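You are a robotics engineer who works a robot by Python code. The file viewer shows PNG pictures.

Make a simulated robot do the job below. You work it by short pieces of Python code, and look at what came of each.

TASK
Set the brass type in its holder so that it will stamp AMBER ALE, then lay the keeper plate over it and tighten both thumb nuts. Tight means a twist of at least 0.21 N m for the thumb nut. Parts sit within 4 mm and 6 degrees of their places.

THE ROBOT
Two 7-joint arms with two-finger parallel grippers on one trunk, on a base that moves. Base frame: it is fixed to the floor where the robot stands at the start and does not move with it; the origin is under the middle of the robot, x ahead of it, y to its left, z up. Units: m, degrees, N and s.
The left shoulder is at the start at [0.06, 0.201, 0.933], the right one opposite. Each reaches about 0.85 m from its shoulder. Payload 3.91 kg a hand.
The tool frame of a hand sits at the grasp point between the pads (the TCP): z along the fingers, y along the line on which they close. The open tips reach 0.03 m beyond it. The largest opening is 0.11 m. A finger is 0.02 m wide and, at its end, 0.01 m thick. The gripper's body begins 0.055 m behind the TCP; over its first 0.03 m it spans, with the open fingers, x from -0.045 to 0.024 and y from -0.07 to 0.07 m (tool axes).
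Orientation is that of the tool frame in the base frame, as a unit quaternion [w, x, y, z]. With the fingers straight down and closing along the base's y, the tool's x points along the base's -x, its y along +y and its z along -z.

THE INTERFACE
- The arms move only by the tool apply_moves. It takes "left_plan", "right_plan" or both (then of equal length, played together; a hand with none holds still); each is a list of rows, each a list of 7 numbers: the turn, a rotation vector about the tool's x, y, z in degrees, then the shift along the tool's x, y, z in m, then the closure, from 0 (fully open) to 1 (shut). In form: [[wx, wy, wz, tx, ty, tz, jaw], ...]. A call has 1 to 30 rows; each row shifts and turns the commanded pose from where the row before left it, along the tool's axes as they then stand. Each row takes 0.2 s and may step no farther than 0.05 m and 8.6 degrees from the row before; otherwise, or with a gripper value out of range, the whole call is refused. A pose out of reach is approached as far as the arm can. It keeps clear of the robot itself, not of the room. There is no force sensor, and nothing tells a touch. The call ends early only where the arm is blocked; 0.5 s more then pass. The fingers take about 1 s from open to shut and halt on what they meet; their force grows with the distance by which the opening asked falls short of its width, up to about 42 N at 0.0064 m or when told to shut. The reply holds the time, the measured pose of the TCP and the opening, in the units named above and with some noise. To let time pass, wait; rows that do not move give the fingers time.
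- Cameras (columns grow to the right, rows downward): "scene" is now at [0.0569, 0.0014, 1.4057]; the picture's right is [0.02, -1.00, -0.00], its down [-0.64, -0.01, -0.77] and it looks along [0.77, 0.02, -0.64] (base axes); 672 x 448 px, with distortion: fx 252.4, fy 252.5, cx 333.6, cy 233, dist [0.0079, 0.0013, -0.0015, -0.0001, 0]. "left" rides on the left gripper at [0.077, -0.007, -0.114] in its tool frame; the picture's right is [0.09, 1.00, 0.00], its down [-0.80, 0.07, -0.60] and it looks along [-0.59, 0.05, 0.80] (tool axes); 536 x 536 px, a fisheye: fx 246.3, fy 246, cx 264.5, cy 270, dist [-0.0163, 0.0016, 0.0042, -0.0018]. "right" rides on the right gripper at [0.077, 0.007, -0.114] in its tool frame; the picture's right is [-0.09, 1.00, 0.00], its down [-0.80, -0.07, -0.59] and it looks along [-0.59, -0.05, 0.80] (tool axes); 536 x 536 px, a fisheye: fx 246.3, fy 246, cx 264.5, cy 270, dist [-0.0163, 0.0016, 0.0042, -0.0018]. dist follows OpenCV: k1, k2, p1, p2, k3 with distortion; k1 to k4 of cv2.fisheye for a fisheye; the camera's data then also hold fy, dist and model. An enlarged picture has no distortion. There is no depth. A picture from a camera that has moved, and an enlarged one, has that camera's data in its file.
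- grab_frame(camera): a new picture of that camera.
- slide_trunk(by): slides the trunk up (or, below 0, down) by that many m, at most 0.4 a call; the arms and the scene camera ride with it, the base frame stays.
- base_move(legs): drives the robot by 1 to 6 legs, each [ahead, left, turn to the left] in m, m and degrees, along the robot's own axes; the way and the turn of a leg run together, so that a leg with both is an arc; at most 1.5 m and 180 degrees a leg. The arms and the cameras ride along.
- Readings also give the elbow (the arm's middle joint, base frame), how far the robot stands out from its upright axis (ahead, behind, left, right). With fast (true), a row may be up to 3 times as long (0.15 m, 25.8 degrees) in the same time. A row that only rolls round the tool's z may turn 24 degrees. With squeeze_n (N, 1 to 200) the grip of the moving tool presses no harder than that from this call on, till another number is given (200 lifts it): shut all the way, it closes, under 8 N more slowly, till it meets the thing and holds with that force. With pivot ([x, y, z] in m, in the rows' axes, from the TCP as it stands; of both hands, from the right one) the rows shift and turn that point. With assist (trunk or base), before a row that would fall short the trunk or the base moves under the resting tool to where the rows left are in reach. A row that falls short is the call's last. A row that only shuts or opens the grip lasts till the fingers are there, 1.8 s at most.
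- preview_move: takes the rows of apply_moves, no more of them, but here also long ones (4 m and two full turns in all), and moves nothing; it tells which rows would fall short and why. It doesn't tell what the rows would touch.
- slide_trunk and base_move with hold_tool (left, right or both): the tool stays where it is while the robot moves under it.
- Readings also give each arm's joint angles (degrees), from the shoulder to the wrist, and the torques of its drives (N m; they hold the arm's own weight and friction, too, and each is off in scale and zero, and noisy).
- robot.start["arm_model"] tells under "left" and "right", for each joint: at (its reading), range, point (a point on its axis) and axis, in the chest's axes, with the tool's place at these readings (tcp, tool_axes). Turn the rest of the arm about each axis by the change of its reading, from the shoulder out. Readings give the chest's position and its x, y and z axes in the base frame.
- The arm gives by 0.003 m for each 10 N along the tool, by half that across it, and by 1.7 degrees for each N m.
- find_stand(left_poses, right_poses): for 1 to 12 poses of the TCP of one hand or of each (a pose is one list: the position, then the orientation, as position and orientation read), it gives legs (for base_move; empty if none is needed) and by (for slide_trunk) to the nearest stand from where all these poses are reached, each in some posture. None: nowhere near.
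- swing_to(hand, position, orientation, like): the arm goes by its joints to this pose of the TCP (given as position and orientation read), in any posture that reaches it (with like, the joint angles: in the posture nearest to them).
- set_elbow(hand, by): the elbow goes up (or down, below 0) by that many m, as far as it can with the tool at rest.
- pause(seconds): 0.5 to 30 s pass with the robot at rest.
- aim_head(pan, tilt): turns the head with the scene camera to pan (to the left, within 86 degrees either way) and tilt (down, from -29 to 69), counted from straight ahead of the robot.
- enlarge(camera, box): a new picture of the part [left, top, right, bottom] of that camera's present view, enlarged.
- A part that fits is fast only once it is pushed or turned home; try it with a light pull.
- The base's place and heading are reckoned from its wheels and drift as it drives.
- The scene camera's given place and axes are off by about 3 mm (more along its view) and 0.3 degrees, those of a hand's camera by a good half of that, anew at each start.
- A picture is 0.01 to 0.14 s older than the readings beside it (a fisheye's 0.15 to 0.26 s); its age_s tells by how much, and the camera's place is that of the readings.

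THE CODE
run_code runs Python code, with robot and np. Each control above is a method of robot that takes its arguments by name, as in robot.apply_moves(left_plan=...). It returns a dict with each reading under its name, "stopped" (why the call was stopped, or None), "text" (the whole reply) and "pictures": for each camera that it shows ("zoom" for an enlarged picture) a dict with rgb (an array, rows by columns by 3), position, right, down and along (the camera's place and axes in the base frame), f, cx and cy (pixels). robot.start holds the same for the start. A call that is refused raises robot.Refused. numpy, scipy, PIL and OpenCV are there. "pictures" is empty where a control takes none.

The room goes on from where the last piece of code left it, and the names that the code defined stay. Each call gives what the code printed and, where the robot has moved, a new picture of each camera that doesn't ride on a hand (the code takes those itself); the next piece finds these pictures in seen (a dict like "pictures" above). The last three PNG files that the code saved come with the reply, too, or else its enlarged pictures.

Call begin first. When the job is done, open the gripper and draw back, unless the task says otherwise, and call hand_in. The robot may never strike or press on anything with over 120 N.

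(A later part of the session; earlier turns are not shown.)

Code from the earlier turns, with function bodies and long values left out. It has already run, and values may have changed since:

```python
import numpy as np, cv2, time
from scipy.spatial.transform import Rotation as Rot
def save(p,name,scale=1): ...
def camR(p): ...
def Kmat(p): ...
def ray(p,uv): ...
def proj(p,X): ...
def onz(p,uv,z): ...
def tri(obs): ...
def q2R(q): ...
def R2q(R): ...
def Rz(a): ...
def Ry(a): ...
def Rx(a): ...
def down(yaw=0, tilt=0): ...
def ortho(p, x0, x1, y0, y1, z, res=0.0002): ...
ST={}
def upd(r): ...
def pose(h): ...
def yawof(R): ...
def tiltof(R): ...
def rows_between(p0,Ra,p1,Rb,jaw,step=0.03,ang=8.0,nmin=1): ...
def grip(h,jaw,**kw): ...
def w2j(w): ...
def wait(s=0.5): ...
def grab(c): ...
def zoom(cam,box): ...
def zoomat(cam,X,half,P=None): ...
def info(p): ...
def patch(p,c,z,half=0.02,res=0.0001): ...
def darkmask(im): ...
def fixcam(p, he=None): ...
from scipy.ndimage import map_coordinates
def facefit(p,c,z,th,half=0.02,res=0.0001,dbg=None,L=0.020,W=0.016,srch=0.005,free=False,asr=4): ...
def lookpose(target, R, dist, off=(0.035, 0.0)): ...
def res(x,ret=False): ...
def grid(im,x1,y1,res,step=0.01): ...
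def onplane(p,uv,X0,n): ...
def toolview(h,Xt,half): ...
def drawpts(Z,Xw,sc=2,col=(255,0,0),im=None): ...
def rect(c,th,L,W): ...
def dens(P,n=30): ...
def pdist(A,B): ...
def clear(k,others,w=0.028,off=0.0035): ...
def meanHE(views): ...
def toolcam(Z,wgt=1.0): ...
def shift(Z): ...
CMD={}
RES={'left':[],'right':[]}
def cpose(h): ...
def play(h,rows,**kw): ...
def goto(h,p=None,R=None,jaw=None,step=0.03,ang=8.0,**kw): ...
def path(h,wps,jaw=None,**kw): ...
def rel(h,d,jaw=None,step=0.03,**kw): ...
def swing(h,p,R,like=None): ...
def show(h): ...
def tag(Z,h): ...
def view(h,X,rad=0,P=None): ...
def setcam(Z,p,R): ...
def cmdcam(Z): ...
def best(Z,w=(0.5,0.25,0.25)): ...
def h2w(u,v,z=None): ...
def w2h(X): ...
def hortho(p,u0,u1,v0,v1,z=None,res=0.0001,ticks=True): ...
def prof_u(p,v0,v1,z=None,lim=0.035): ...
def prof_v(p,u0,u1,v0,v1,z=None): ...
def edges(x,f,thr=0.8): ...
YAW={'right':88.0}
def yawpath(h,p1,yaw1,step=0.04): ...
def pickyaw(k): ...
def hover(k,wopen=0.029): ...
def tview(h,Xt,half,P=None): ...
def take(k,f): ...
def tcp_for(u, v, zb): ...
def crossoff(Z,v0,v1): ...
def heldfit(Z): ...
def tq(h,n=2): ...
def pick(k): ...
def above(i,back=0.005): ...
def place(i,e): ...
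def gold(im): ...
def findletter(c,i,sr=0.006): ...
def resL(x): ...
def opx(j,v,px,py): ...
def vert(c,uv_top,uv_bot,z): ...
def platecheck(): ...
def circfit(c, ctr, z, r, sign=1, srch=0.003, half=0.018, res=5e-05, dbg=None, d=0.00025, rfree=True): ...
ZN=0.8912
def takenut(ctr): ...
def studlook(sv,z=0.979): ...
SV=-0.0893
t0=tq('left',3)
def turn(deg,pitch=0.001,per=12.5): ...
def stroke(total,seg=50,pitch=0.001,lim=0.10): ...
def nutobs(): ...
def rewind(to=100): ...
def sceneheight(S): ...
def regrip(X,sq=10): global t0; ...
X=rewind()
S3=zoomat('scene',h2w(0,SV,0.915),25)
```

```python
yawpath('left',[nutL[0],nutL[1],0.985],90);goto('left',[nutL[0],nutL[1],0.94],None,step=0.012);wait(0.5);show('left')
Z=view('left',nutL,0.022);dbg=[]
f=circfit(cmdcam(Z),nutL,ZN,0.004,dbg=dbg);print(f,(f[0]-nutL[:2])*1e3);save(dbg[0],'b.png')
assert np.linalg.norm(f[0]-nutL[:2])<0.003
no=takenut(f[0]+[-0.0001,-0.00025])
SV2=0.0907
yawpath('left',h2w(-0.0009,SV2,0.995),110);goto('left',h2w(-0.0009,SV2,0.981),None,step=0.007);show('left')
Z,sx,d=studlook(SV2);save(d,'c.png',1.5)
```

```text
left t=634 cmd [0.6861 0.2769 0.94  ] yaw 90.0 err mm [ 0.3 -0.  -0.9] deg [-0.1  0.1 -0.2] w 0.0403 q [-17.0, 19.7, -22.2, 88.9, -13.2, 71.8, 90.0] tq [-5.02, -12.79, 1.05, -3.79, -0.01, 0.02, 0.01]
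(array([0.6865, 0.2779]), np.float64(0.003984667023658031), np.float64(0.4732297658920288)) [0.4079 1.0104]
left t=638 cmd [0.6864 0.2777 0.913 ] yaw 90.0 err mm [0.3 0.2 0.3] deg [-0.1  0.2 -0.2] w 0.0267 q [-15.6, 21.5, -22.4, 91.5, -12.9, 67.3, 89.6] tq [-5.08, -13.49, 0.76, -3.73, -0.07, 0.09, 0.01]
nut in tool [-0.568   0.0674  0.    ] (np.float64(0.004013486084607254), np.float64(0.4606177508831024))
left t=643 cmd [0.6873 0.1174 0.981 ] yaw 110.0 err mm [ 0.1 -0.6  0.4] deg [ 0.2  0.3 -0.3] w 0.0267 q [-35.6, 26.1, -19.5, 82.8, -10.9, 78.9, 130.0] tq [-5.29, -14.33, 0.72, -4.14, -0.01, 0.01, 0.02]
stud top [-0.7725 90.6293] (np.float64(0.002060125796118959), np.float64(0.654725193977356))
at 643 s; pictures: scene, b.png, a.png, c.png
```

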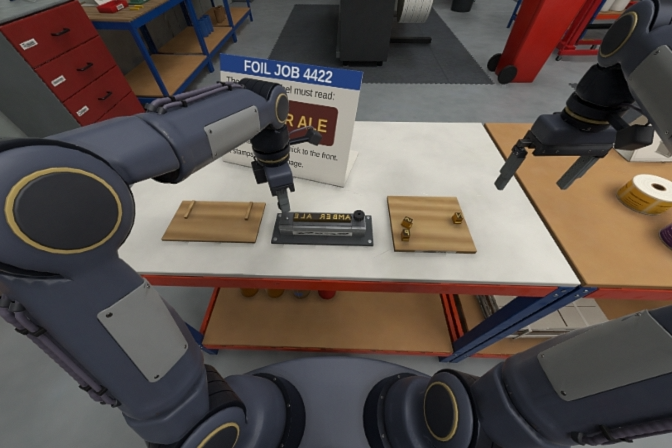

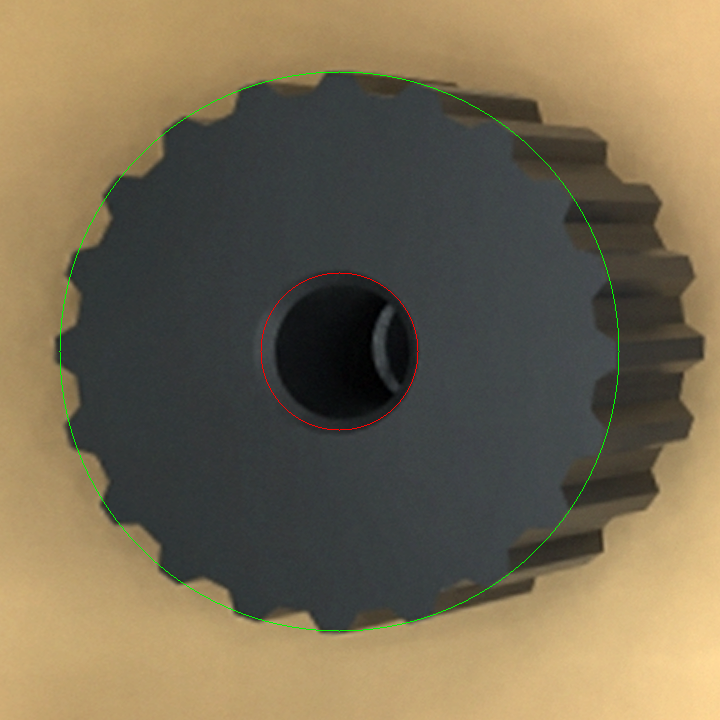

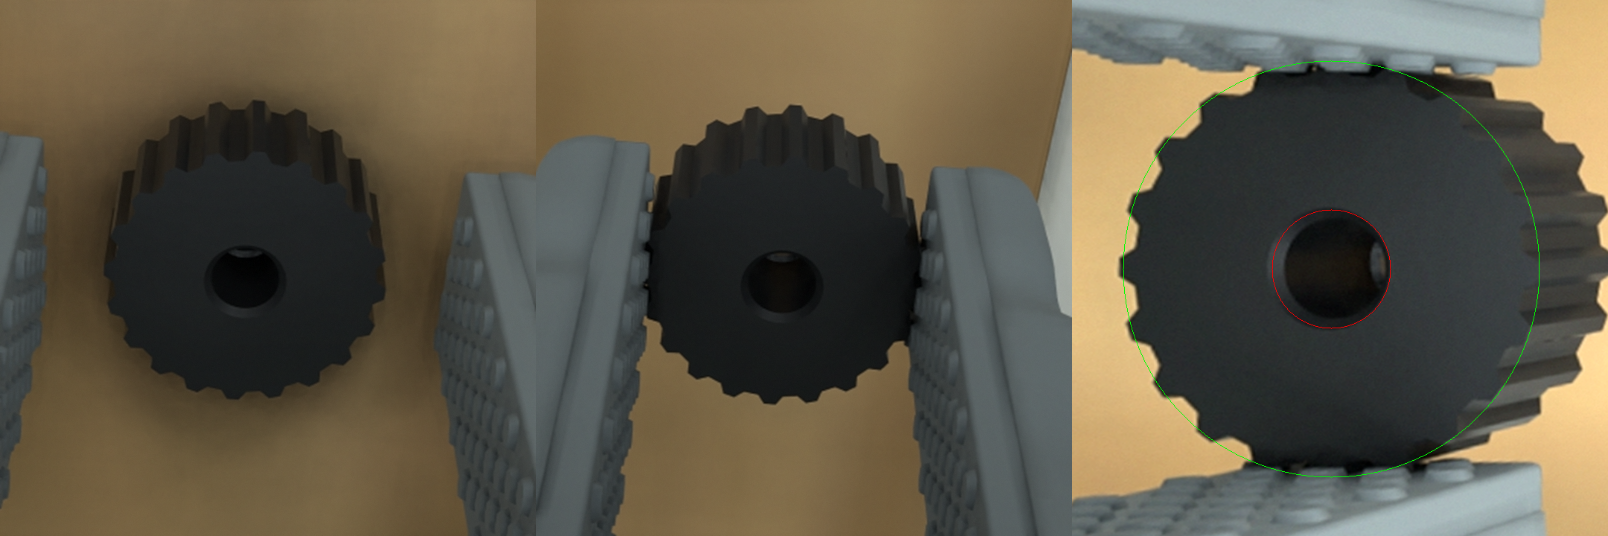

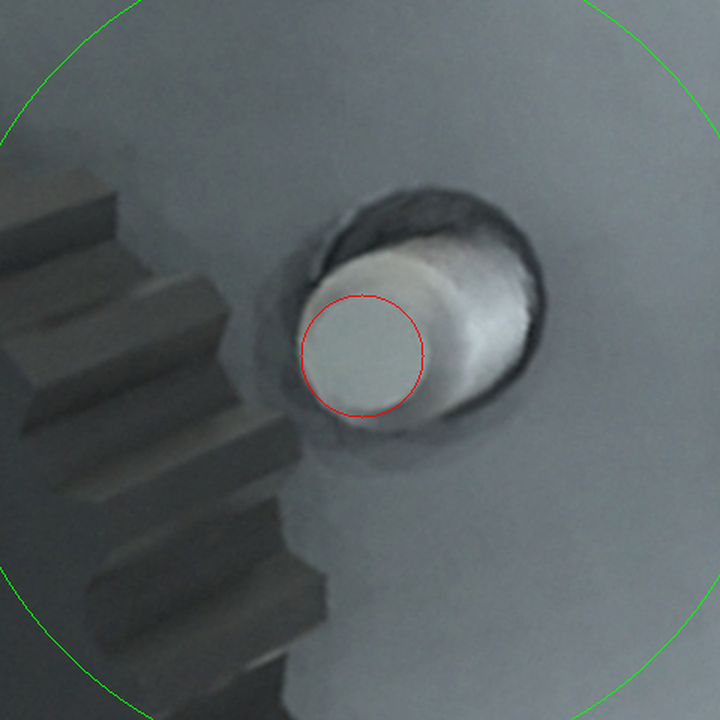

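```python
AX=sx-(cpose('left')[1]@no)[:2]*0.7
path('left',[([*AX,0.965],None,0.005),([*AX,0.957],None,0.003)]);t0=tq('left',3)
for z in np.arange(0.9555,0.948,-0.001):
    goto('left',[*AX,z]);t=tq('left');print(round(z,4),(t-t0).round(2),((pose('left')[0]-cpose('left')[0])*1e3).round(1))
    if t[1]-t0[1]>1.3: break
assert 0.949<z<0.9531,'contact at an odd height'
stroke(285,seg=95)
p,_=cpose('left');tb=tq('left')
for dz in[0.001,0.002,0.0]:
    goto('left',p+[0,0,dz]);print(dz,(tq('left')-tb).round(2),((pose('left')[0]-p)*1e3).round(1))
save(tview('left',[0.01,0,0.03],45),'a.png',1.5)
```

```text
0.9555 [-0.02 -0.01 -0.02 -0.04  0.    0.01  0.  ] [-0.4  0.1  0.4]
0.9545 [ 0.23 -0.16 -0.14  0.26 -0.03  0.19  0.  ] [-0.5  1.5  0.3]
0.9535 [ 0.84 -0.2  -0.52  0.11 -0.22  0.34  0.01] [ 0.6 -0.8 -0.5]
0.9525 [ 1.1   0.91 -0.69  0.4  -0.23  0.12  0.02] [ 0.6 -0.8  0.5]
0.9515 [ 1.42  2.16 -0.63  0.96 -0.22  0.07  0.02] [ 0.7 -0.8  1.5]
yaw 15 z 0.9512 err [ 0.2 -0.6  1.6] dyaw 0.1 dt [ 1.28  0.62 -0.05  1.   -0.21  0.11 -0.02] t7 -0.04 -0.02 q7 41.4
yaw -80 z 0.951 err [1.1 0.6 2.3] dyaw 0.1 dt [ 1.67 -0.76  0.38  1.06 -0.37  0.14 -0.02] t7 -0.04 -0.02 q7 -48.0
yaw -175 z 0.9507 err [1.4 0.2 2.3] dyaw -0.2 dt [ 1.6  -1.88  1.26  1.84  0.12  0.47 -0.04] t7 -0.03 -0.04 q7 -137.6
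0.001 [-0.25 -1.08  0.35 -0.45  0.02  0.01  0.01] [1.4 0.2 2.3]
0.002 [-0.95 -3.5   0.92 -1.24 -0.04  0.15  0.02] [1.4 0.2 2.3]
0.0 [-0.2  -0.49  0.04 -1.06 -0.34 -0.24  0.03] [1.5 0.2 2.3]
at 666 s; pictures: scene, a.png
```

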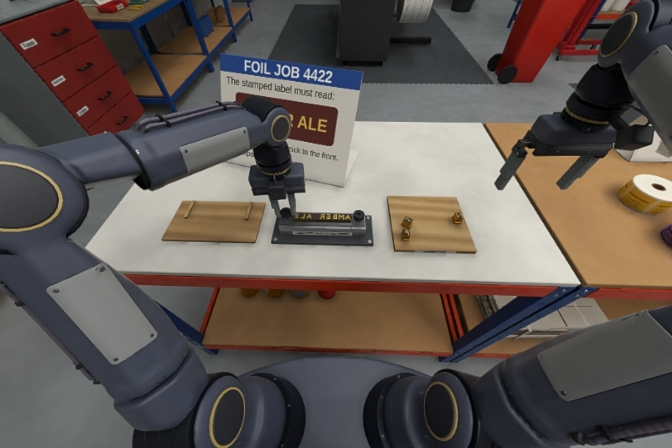

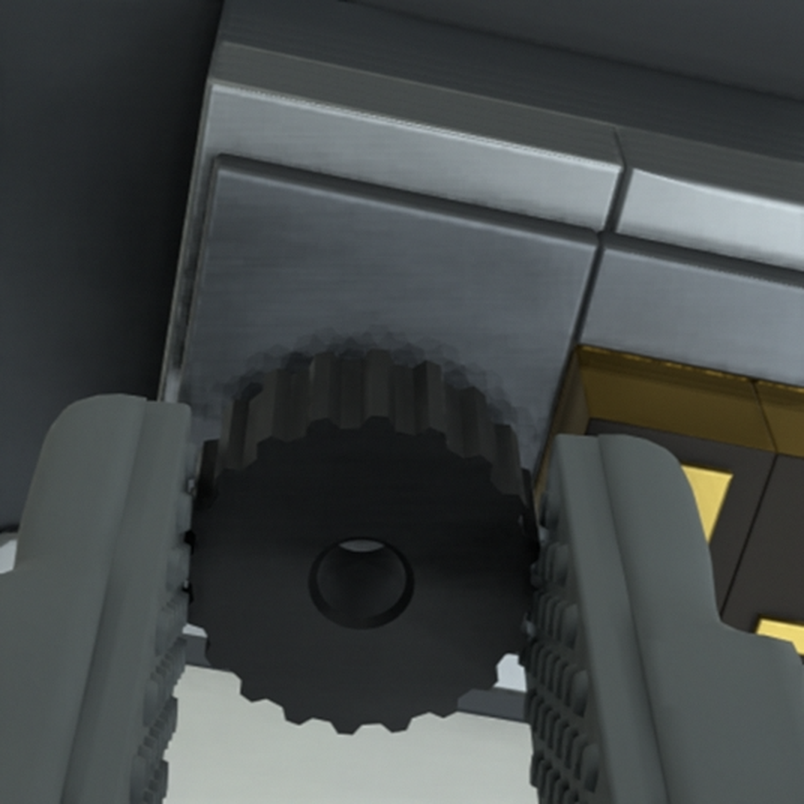

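```python
def rewind2(to=110):
    X=rewind(to);dz=np.mean([r[2] for r in RES['left'][-3:]])*1e-3
    CMD['left']=(CMD['left'][0]+[0,0,dz],CMD['left'][1]);X=X+[0,0,dz];print('dz',round(dz*1e3,2),'top',round(X[2],4));return X
for k in range(3):
    X=rewind2();regrip(X);d=stroke(285,seg=71.25,lim=0.085)
    if d<285:break
save(tview('left',[0.01,0,0.03],45),'a.png',1.5)
```

```text
nut top [0.6876 0.1163 0.9311] resid [0.33 0.22 0.43 0.56] vs cmd [ -0.02  -0.69 -19.58]
dz 0.39 top 0.9315
gripped 0.0277 [ 0.52 -0.16 -0.31  0.47 -0.09  0.28  0.02]
yaw 39 z 0.9525 err [-0.8  0.7  0.8] dyaw -0.3 dt [ 0.34 -1.72  0.01 -0.42 -0.34  0.2   0.03] t7 -0.04 0.03 q7 63.5
yaw -32 z 0.9523 err [-0.8  1.   0.9] dyaw -0.1 dt [-2.19 -1.78  2.37  0.04  0.65 -0.19 -0.02] t7 0.04 -0.02 q7 -3.3
yaw -104 z 0.9521 err [-0.7  0.8  1.1] dyaw 0.1 dt [-2.63 -2.51  3.11  0.67  0.91  0.05 -0.02] t7 0.0 -0.02 q7 -69.9
yaw -175 z 0.9519 err [-0.6  1.   1.3] dyaw -0.4 dt [-1.73 -5.58  3.23 -0.38  0.13 -0.14  0.02] t7 0.05 0.02 q7 -137.6
nut top [0.6883 0.1167 0.9299] resid [0.32 0.18 0.18 0.28] vs cmd [  0.68   0.42 -21.99]
dz 0.2 top 0.9301
gripped 0.0272 [-0.9   0.18  0.57 -0.54  0.25 -0.24 -0.01]
yaw 39 z 0.9511 err [0.1 0.5 0.2] dyaw -0.3 dt [ 0.86 -1.9   0.04 -0.18 -0.26  0.16  0.01] t7 -0.06 0.01 q7 63.5
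yaw -32 z 0.9509 err [0.2 0.6 0.3] dyaw -0.5 dt [ 0.63 -2.6   0.59 -0.03 -0.31  0.19  0.02] t7 -0.03 0.02 q7 -3.7
yaw -104 z 0.9507 err [0.2 0.6 0.4] dyaw -0.2 dt [ 0.44 -3.68  1.18  0.04 -0.26  0.21  0.04] t7 -0.01 0.04 q7 -70.6
yaw -175 z 0.9505 err [0.3 0.6 0.6] dyaw -0.4 dt [ 0.04 -3.81  2.2   0.21 -0.13  0.1   0.02] t7 -0.03 0.02 q7 -137.7
nut top [0.6881 0.1168 0.9287] resid [0.52 0.67 0.38 0.24] vs cmd [ -0.15   0.03 -21.86]
dz 0.65 top 0.9293
gripped 0.0275 [-0.89  1.38  0.47  0.35  0.31 -0.18  0.03]
yaw 39 z 0.9503 err [-0.6 -0.2  0.5] dyaw -0.5 dt [ 0.54 -1.73  0.25 -0.3  -0.27  0.17  0.02] t7 0.05 0.02 q7 63.6
yaw -32 z 0.9501 err [-0.5 -0.3  0.5] dyaw -0.6 dt [ 0.72 -2.9   0.51 -0.18 -0.36  0.18  0.04] t7 -0.02 0.04 q7 -3.7
yaw -104 z 0.9499 err [-0.2 -0.2  0.8] dyaw -0.2 dt [ 0.39 -3.87  0.95  0.07 -0.39  0.16  0.05] t7 -0.02 0.05 q7 -70.6
yaw -175 z 0.9497 err [-0.2 -0.1  1. ] dyaw -0.8 dt [ 0.12 -6.37  2.15 -0.36 -0.36  0.18  0.03] t7 -0.01 0.03 q7 -137.9
at 724 s; pictures: scene, a.png
```

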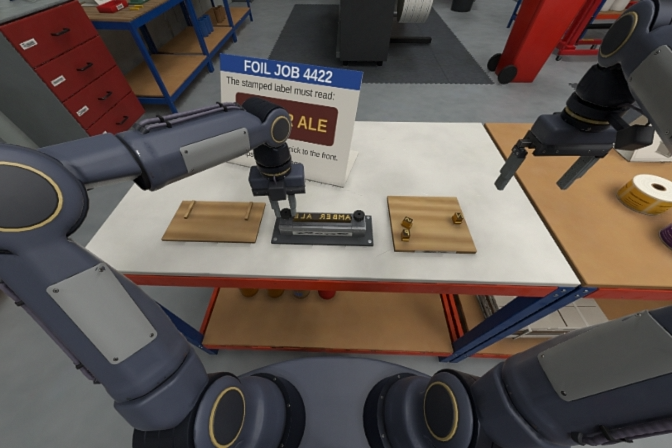

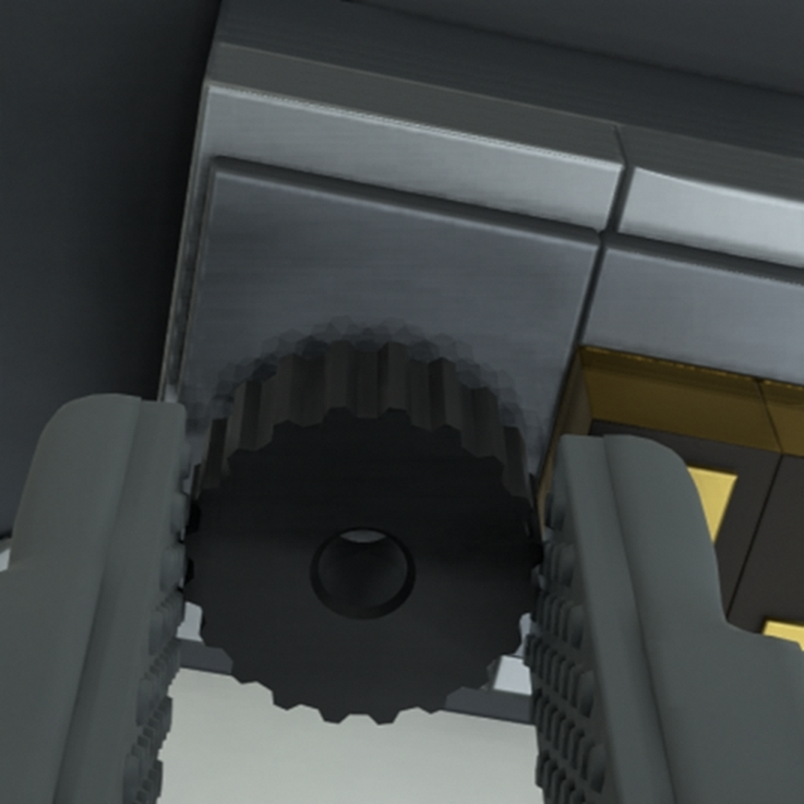

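```python
def phase(keep=None):
    Z=tview('left',[0,0,0.024],30);p,R=Z['cmd'];c=cmdcam(Z);z=p[2]-0.0215
    f=circfit(c,p,z,0.0042,half=0.008);ctr=np.r_[f[0],z]-R[:,0]*0.00015
    a=np.radians(np.arange(180-45,180+45,0.25));g=cv2.cvtColor(Z['rgb'],cv2.COLOR_RGB2GRAY).astype(np.float32);v=0
    for r in(0.0132,0.0135,0.0138):
        uv=proj(c,ctr+r*(np.outer(np.cos(a),R[:,0])+np.outer(np.sin(a),R[:,1])));v=v+np.log(map_coordinates(g,[uv[:,1],uv[:,0]],order=1)+5)
    from scipy.ndimage import uniform_filter1d
    v=v-uniform_filter1d(v,72);h=(-v*np.hanning(len(a))*np.exp(1j*20*a)).sum()
    if keep is not None: keep.append(Z['rgb'])
    return round(float(np.degrees(np.angle(h))/20),1),round(float(abs(h)),0),round(float((R.T@(ctr-p))[0]*1e3),2)
X=rewind2();regrip(X);print(phase())
for k in range(11):
    turn(25);t1=ST['left_joint torques'][6];t=tq('left',1);ph=phase();print(YAW['left'],t1,t[6],ph)
    if k==0: ph0=ph[0]
    if abs((ph[0]-ph0+9)%18-9)>3.5: print('slip');break
    ph0=ph[0]
```

```text
nut top [0.688  0.1168 0.9274] resid [0.25 0.03 0.16 0.27] vs cmd [ -0.19   0.02 -22.33]
dz 1.25 top 0.9287
gripped 0.0272 [-1.17 -0.22  0.58 -0.12  0.26 -0.08  0.03]
(2.8, 280.0, -0.03)
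85.0 -0.03 0.04 (2.5, 204.0, -0.38)
60.0 -0.01 0.04 (2.5, 184.0, -0.45)
35.0 -0.03 0.03 (3.0, 98.0, -0.47)
10.0 -0.03 0.02 (3.3, 186.0, -0.46)
-15.0 -0.03 0.05 (2.8, 206.0, -0.37)
-40.0 0.0 0.06 (2.2, 146.0, -0.12)
-65.0 0.01 0.03 (2.8, 107.0, -0.1)
-90.0 0.01 0.05 (-0.6, 47.0, -0.04)
-115.0 0.01 0.04 (1.4, 131.0, -0.05)
-140.0 0.0 0.03 (2.0, 165.0, -0.03)
-165.0 -0.01 0.05 (2.5, 134.0, -0.01)
at 748 s; pictures: scene, 1392_zoom.png, 1396_zoom.png, 1400_zoom.png
```

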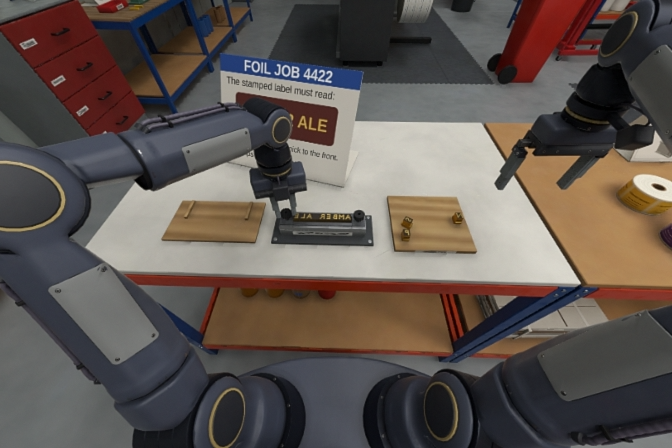

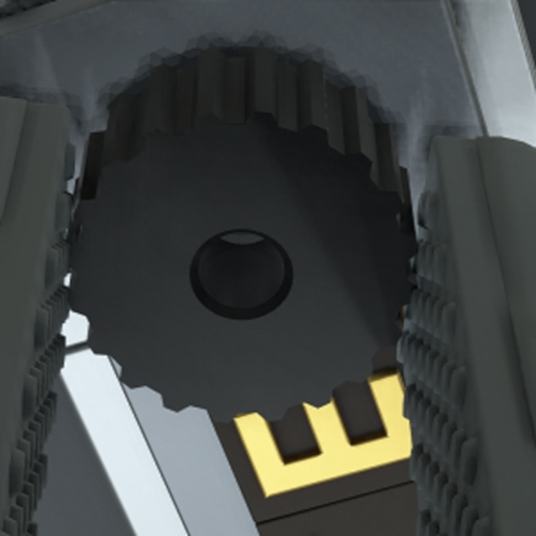

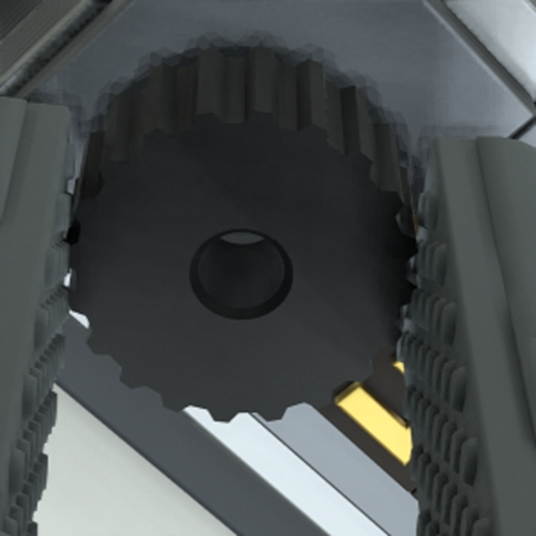

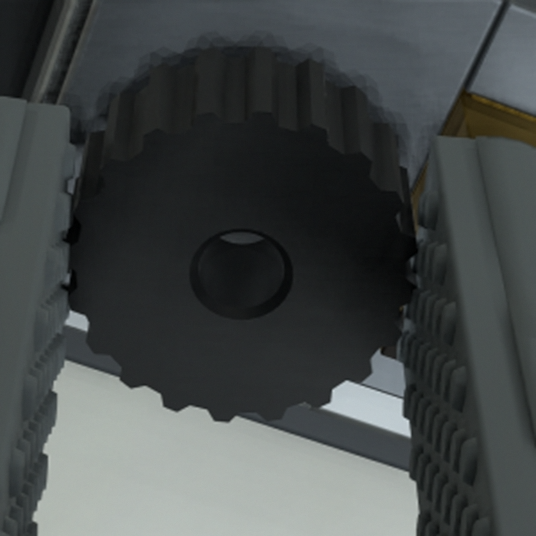

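```python
X=rewind2(60);regrip(X,14);ph0=phase();print(ph0);ph0=ph0[0]
for k in range(18):
    turn(12);t1=ST['left_joint torques'][6];t=tq('left',1);ph=phase();print(YAW['left'],t1,t[6],ph)
    if (ph[1]>80 and abs((ph[0]-ph0+9)%18-9)>3.5) or t1<-0.09: print('slip/resistance');break
```

```text
nut top [0.6882 0.117  0.9273] resid [0.28 0.23 0.13 0.37] vs cmd [  0.23   0.23 -21.78]
dz 1.09 top 0.9284
gripped 0.0274 [-0.42  2.15  0.37  0.19  0.39  0.01  0.  ]
(-7.0, 170.0, 0.03)
48.0 -0.06 -0.05 (9.0, 142.0, -0.43)
36.0 -0.06 -0.03 (6.0, 107.0, -0.13)
slip/resistance
at 760 s; pictures: scene, 1423_zoom.png, 1427_zoom.png, 1431_zoom.png
```

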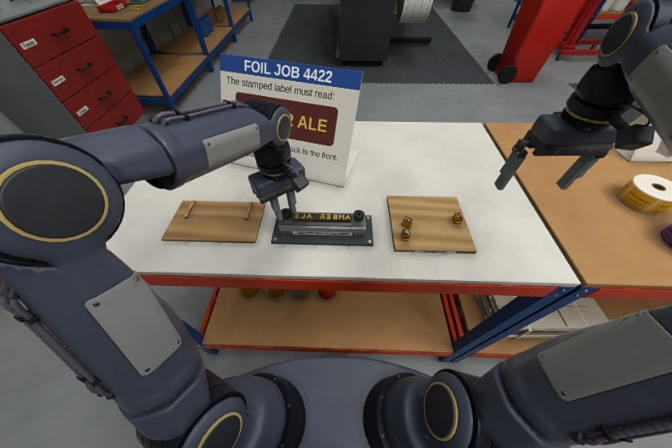

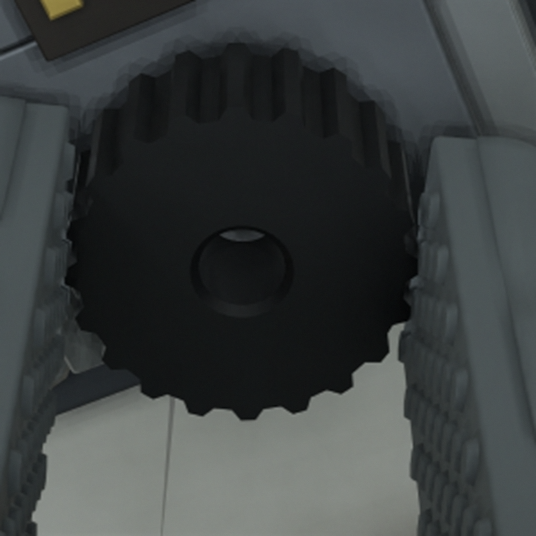

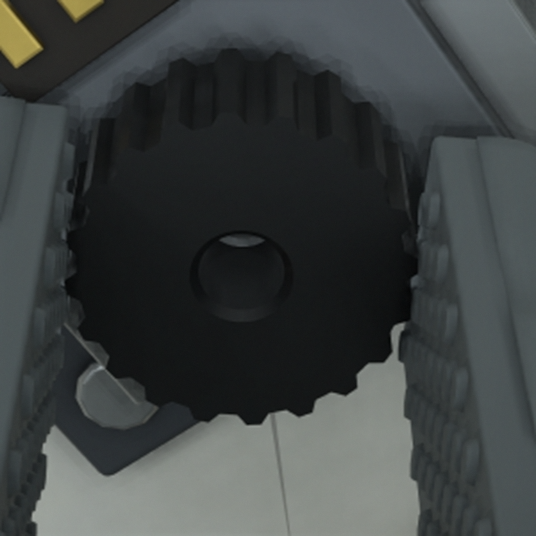

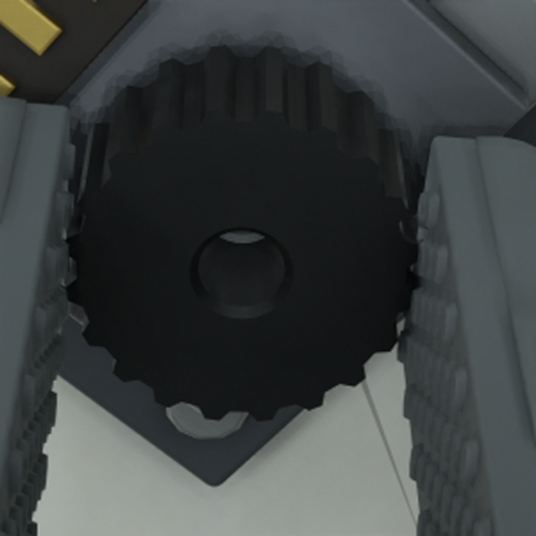

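```python
grip('left',1.0,squeeze_n=200);wait(0.5);print(ST['left_gripper_width'],phase())
def tighten(n,step=5,lim=0.33):
    for k in range(n):
        turn(step,0.001,per=5);t1=ST['left_joint torques'][6];wait(0.5);t2=ST['left_joint torques'][6];ph=phase()
        p,R=pose('left');c,Rc=cpose('left')
        print('yaw',YAW['left'],'t7',t1,t2,'lag',round(np.degrees(Rot.from_matrix(R@Rc.T).as_rotvec())[2],1),'phase',ph,'q7',ST['left_joint angles'][6],'w',ST['left_gripper_width'])
        if min(t1,t2)<-lim: print('torque reached');break
tighten(8)
```

```text
0.0268 (5.9, 112.0, -0.13)
yaw 31.0 t7 -0.06 -0.05 lag -0.5 phase (5.9, 87.0, -0.12) q7 55.5 w 0.0268
yaw 26.0 t7 -0.13 -0.09 lag -0.2 phase (4.5, 100.0, -0.09) q7 51.1 w 0.0268
yaw 21.0 t7 -0.1 -0.05 lag -0.6 phase (5.1, 108.0, -0.09) q7 46.1 w 0.0268
yaw 16.0 t7 -0.13 -0.09 lag -0.3 phase (5.8, 143.0, -0.07) q7 41.6 w 0.0268
yaw 11.0 t7 -0.15 -0.09 lag -0.1 phase (4.8, 256.0, 0.3) q7 37.1 w 0.0268
yaw 6.0 t7 -0.17 -0.11 lag -0.2 phase (5.8, 211.0, -0.09) q7 32.3 w 0.0268
yaw 1.0 t7 -0.14 -0.12 lag -0.4 phase (5.7, 217.0, -0.1) q7 27.4 w 0.0268
yaw -4.0 t7 -0.18 -0.09 lag -0.2 phase (7.8, 1.0, -1.19) q7 23.0 w 0.0268
at 769 s; pictures: scene, 1460_zoom.png, 1464_zoom.png, 1468_zoom.png
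```

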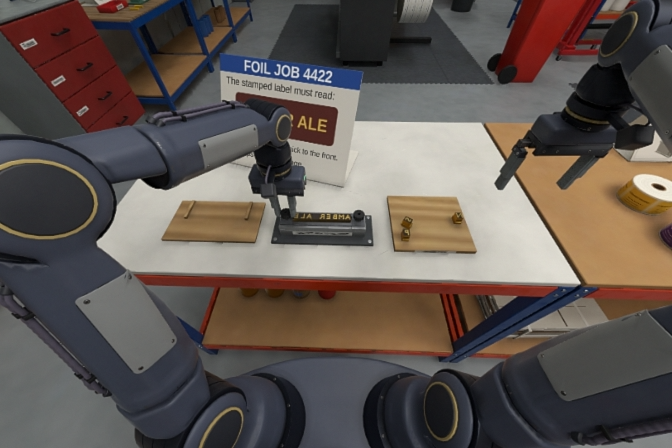

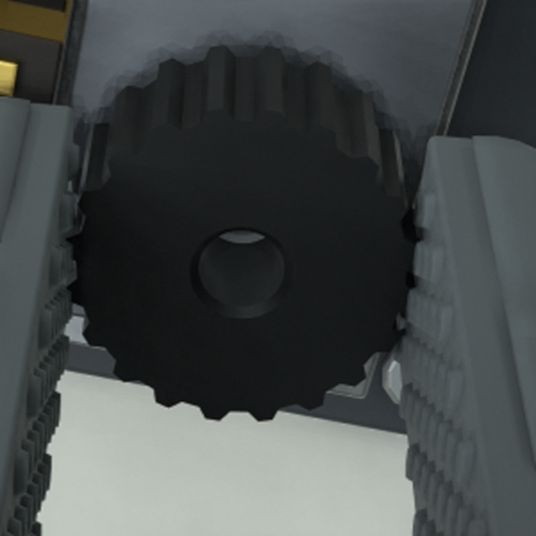

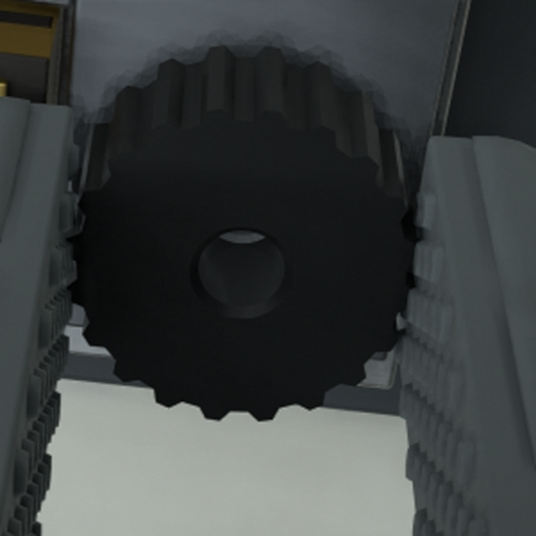

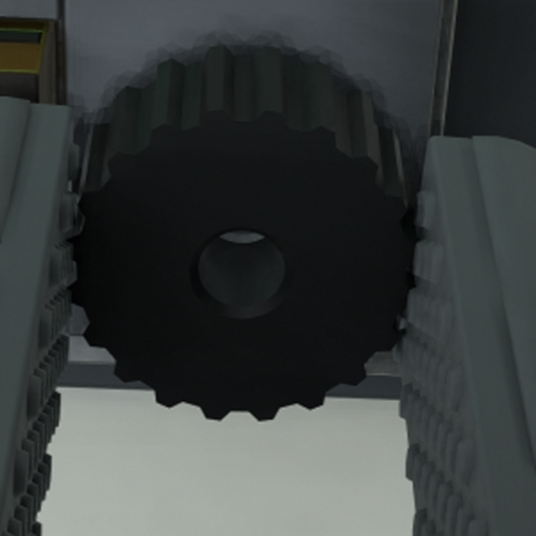

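```python
LOG=[]
def tighten(n,step=10,lim=0.31):
    prev=0
    for k in range(n):
        turn(step,0.001,per=5);t1=ST['left_joint torques'][6];wait(0.5);t2=ST['left_joint torques'][6];ph=phase()
        tw=((-0.025-t1)+(0.035-t2))/2;LOG.append((YAW['left'],tw))
        print('yaw',YAW['left'],'t7',t1,t2,'twist %.3f'%tw,'phase',ph,'q7',ST['left_joint angles'][6],'w',ST['left_gripper_width'])
        if (tw+prev)/2>lim-0.01 or tw>lim+0.04: print('torque reached');break
        prev=tw
tighten(11)
```

```text
yaw -14.0 t7 -0.22 -0.12 twist 0.175 phase (5.3, 201.0, -0.09) q7 13.8 w 0.0268
yaw -24.0 t7 -0.17 -0.13 twist 0.155 phase (4.3, 223.0, 0.26) q7 4.3 w 0.0268
yaw -34.0 t7 -0.22 -0.13 twist 0.180 phase (4.3, 139.0, 0.08) q7 -4.8 w 0.0268
yaw -44.0 t7 -0.27 -0.15 twist 0.215 phase (3.6, 158.0, 0.03) q7 -14.5 w 0.0268
yaw -54.0 t7 -0.26 -0.14 twist 0.205 phase (3.4, 127.0, -0.08) q7 -23.9 w 0.0268
yaw -64.0 t7 -0.22 -0.17 twist 0.200 phase (2.3, 74.0, -0.19) q7 -33.1 w 0.0264
yaw -74.0 t7 -0.29 -0.13 twist 0.215 phase (-5.3, 107.0, -0.52) q7 -42.2 w 0.0266
yaw -84.0 t7 -0.29 -0.19 twist 0.245 phase (7.7, 40.0, -0.08) q7 -51.5 w 0.0267
yaw -94.0 t7 -0.33 -0.2 twist 0.270 phase (6.7, 71.0, -0.45) q7 -60.9 w 0.0267
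yaw -104.0 t7 -0.21 -0.11 twist 0.165 phase (-2.8, 84.0, -0.34) q7 -70.5 w 0.0267
yaw -114.0 t7 -0.06 -0.08 twist 0.075 phase (4.7, 98.0, -0.79) q7 -80.0 w 0.0263
at 783 s; pictures: scene, 1505_zoom.png, 1509_zoom.png, 1513_zoom.png
```

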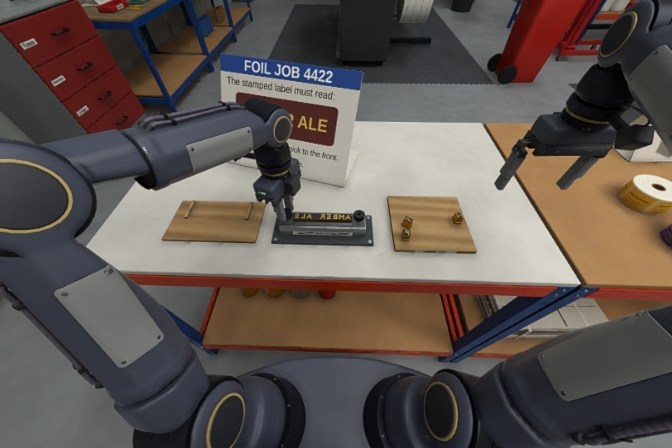

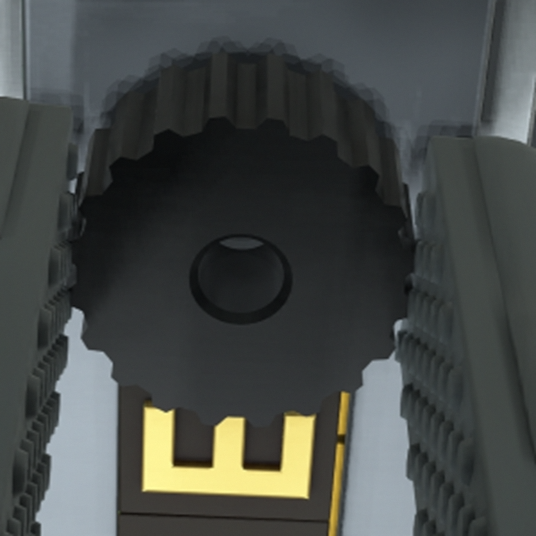

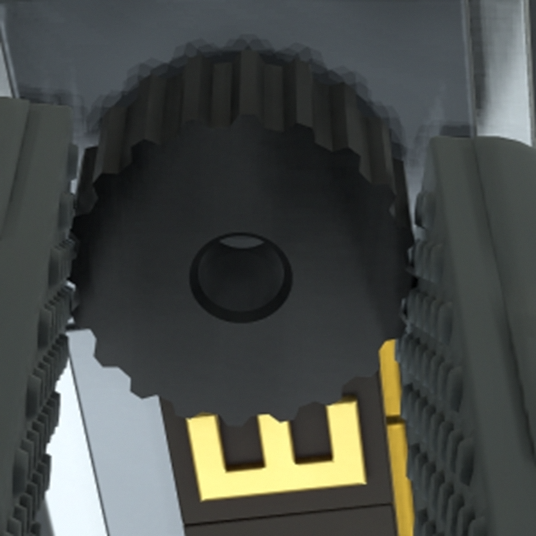

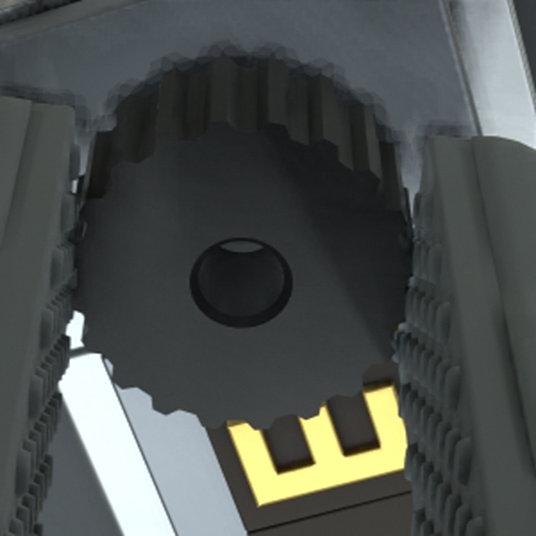

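```python
print('before',phase(),ST['left_joint torques'][6]);
X=rewind2(20);print('open',[ (wait(0.5)['left_joint torques'][6]) for i in range(3)],phase())
goto('left',[X[0],X[1],X[2]+0.0200],down(YAW['left']));t0=tq('left',1);print('open',phase())
grip('left',1.0,squeeze_n=200);wait(0.5);print(ST['left_gripper_width'],(tq('left',1)-t0).round(2),phase())
def tighten(n,step=5,per=5,lim=0.36):
    for k in range(n):
        turn(step,0.001,per=per);t1=ST['left_joint torques'][6];wait(0.5);t2=ST['left_joint torques'][6];ph=phase()
        tw=((-0.025-t1)+(0.035-t2))/2
        print('yaw',YAW['left'],'t7',t1,t2,'twist %.3f'%tw,'phase',ph,'nut',round((ph[0]-YAW['left'])%18,1),'w',ST['left_gripper_width'],(np.array(ST['left_joint torques'])-t0).round(1))
        if tw>lim: print('torque reached');break
tighten(10)
```

```text
before (4.7, 99.0, -0.79) -0.08
nut top [0.6878 0.1166 0.9284] resid [0.24 0.27 0.32 0.55] vs cmd [ -0.36  -0.41 -20.77]
dz 0.43 top 0.9288
open [-0.01, 0.0, 0.0] (-3.5, 71.0, 0.55)
open (-3.0, 113.0, -0.95)
0.0268 [-1.88 -2.08  0.94 -0.8   0.27 -0.08  0.01] (-4.4, 116.0, -0.71)
yaw 14.999999999999986 t7 -0.22 -0.15 twist 0.190 phase (-8.6, 185.0, -0.92) nut 12.4 w 0.0268 [-2.  -1.8  1.2 -1.   0.2 -0.2 -0.1]
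yaw 9.999999999999986 t7 -0.24 -0.09 twist 0.170 phase (5.1, 238.0, -1.27) nut 13.1 w 0.0267 [-2.6 -1.8  1.  -1.  -0.1 -0.2 -0.1]
yaw 4.999999999999986 t7 -0.22 -0.15 twist 0.190 phase (-1.1, 5.0, -1.9) nut 11.9 w 0.0262 [-1.1 -0.8  0.9 -0.1  0.2 -0.2 -0.1]
yaw -1.4210854715202004e-14 t7 -0.25 -0.12 twist 0.190 phase (5.9, 157.0, -1.27) nut 5.9 w 0.0266 [-1.9 -0.   1.1 -0.5  0.  -0.2 -0.1]
yaw -5.000000000000014 t7 -0.29 -0.17 twist 0.235 phase (8.6, 2.0, -2.17) nut 13.6 w 0.0266 [-1.5 -0.7  1.1 -0.1  0.2 -0.2 -0.2]
yaw -10.000000000000014 t7 -0.32 -0.25 twist 0.290 phase (6.3, 265.0, -0.76) nut 16.3 w 0.0265 [-1.2 -0.7  1.4 -0.1  0.3 -0.2 -0.2]
yaw -15.000000000000014 t7 -0.24 -0.17 twist 0.210 phase (3.1, 224.0, -1.45) nut 0.1 w 0.0265 [-1.5 -0.6  1.3 -0.3  0.2 -0.3 -0.2]
yaw -20.000000000000014 t7 -0.18 -0.12 twist 0.155 phase (-2.8, 209.0, -0.83) nut 17.2 w 0.0265 [-1.4 -1.1  1.1  0.   0.3 -0.2 -0.1]
yaw -25.000000000000014 t7 -0.25 -0.19 twist 0.225 phase (-7.0, 165.0, -0.72) nut 0.0 w 0.0264 [-0.9 -1.1  1.2  0.   0.3 -0.1 -0.2]
yaw -30.000000000000014 t7 -0.26 -0.18 twist 0.225 phase (7.4, 142.0, -0.88) nut 1.4 w 0.0266 [-1.5 -1.   1.6  0.1  0.4 -0.2 -0.2]
at 805 s; pictures: scene, 1578_zoom.png, 1582_zoom.png, 1586_zoom.png
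```

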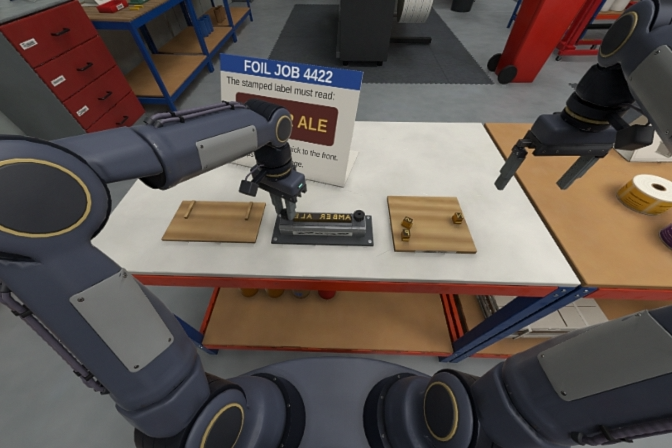

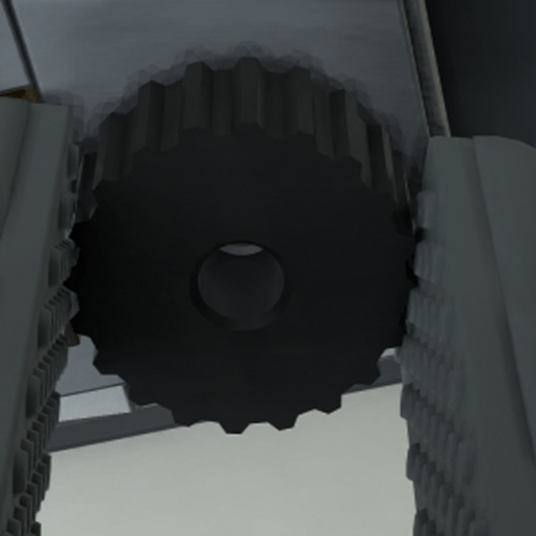

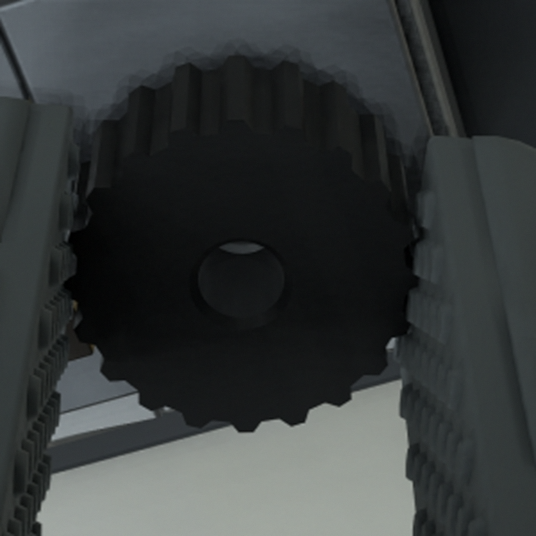

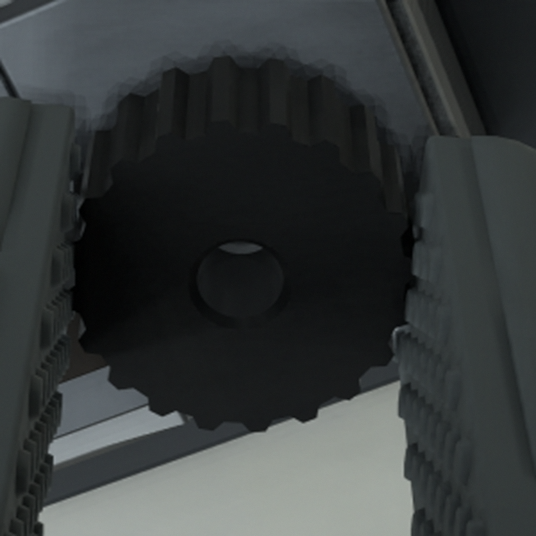

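```python
def nutangle():
    o=[phase() for i in range(3)];o=[p for p in o if p[1]>50]
    if not o: return None
    a=np.angle(np.mean([np.exp(1j*np.radians(p[0]*20)) for p in o]));return round((np.degrees(a)/20-YAW['left'])%18,1)
def backoff(to=30):
    grip('left',w2j(0.038));turn(-(to-YAW['left']),0,per=20);wait(0.5)
print('start',nutangle())
for per,tot in[(10,40),(20,40),(20,40)]:
    backoff(30);grip('left',1.0,squeeze_n=200);wait(0.5)
    turn(tot,0.0,per=per);t1=ST['left_joint torques'][6];wait(0.5);print(per,t1,ST['left_joint torques'][6],'nut',nutangle());show('left')
```

```text
start 1.4
10 -0.29 -0.16 nut 2.1
left t=811 cmd [0.6878 0.1166 0.9487] yaw -10.0 err mm [ 0.7 -0.1  0. ] deg [0.2 0.2 0. ] w 0.0263 q [-19.6, 26.3, 1.6, 86.8, -20.2, 75.5, 18.0] tq [-7.0, -16.2, 2.6, -3.56, 0.32, 0.19, -0.16]
20 -0.27 -0.16 nut 5.7
left t=816 cmd [0.6878 0.1166 0.9487] yaw -10.0 err mm [-1.   0.4  0.5] deg [ 0.1  0.2 -0.1] w 0.0264 q [-19.7, 26.2, 1.5, 87.0, -20.1, 75.4, 17.7] tq [-6.76, -15.91, 2.51, -4.09, 0.17, -0.13, -0.16]
20 -0.27 -0.06 nut 7.0
left t=820 cmd [0.6878 0.1166 0.9487] yaw -10.0 err mm [-1.7 -0.3  0.1] deg [-0.1  0.2 -0.2] w 0.0267 q [-19.6, 26.1, 1.4, 87.1, -19.9, 75.3, 17.4] tq [-7.48, -15.52, 2.3, -4.03, 0.08, -0.06, -0.06]
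at 820 s; pictures: scene, 1628_zoom.png, 1630_zoom.png, 1632_zoom.png
```

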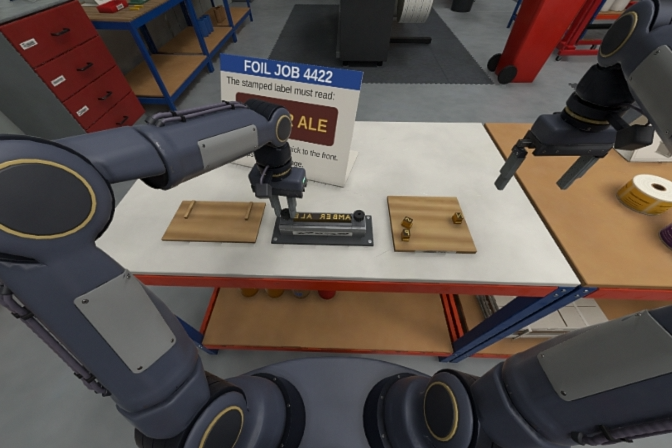

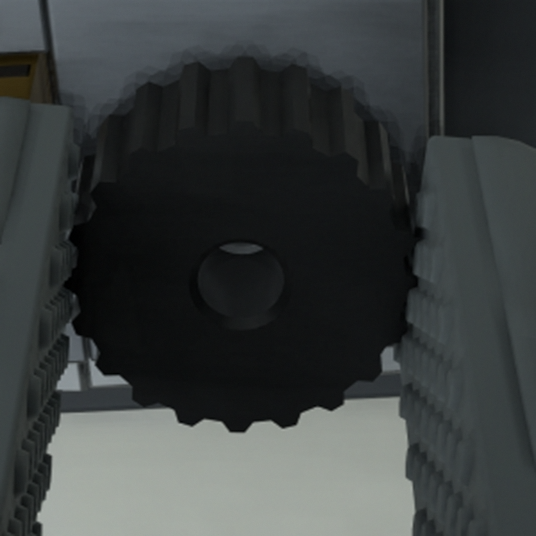

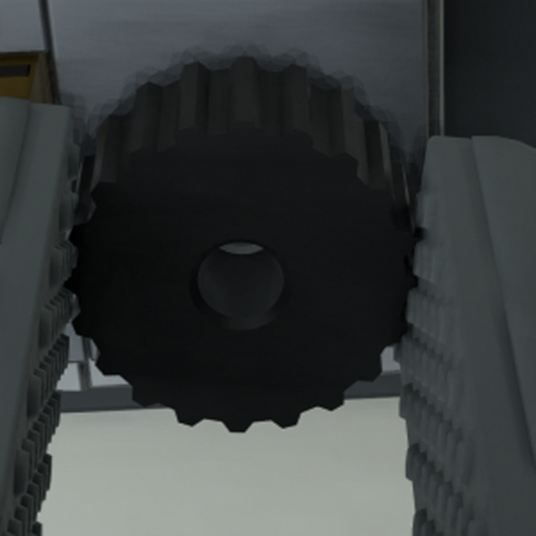

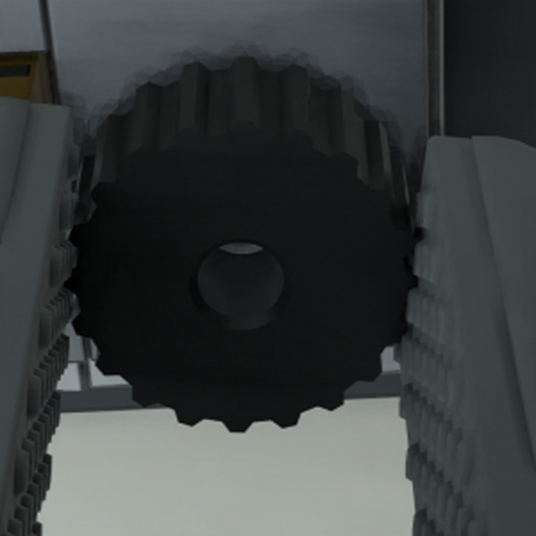

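```python
for per,tot in[(20,40),(5,40),(20,60),(20,60),(10,40)]:
    backoff(tot-10);grip('left',1.0,squeeze_n=200);wait(0.5)
    turn(tot,0.0,per=per);t1=ST['left_joint torques'][6];wait(0.5);print(per,t1,ST['left_joint torques'][6],'nut',nutangle(),((pose('left')[0]-cpose('left')[0])*1e3).round(1))
```

```text
20 -0.24 -0.19 nut 8.1 [0.3 0.4 0.8]
5 -0.15 -0.03 nut 10.1 [-1.  -0.   0.5]
20 -0.29 -0.29 nut 11.8 [-0.5  1.2  0.8]
20 -0.28 -0.22 nut 13.2 [-1.7 -1.2  1.8]
10 -0.28 -0.2 nut 14.4 [-1.  -0.3 -0.3]
at 847 s; pictures: scene, 1694_zoom.png, 1696_zoom.png, 1698_zoom.png
```

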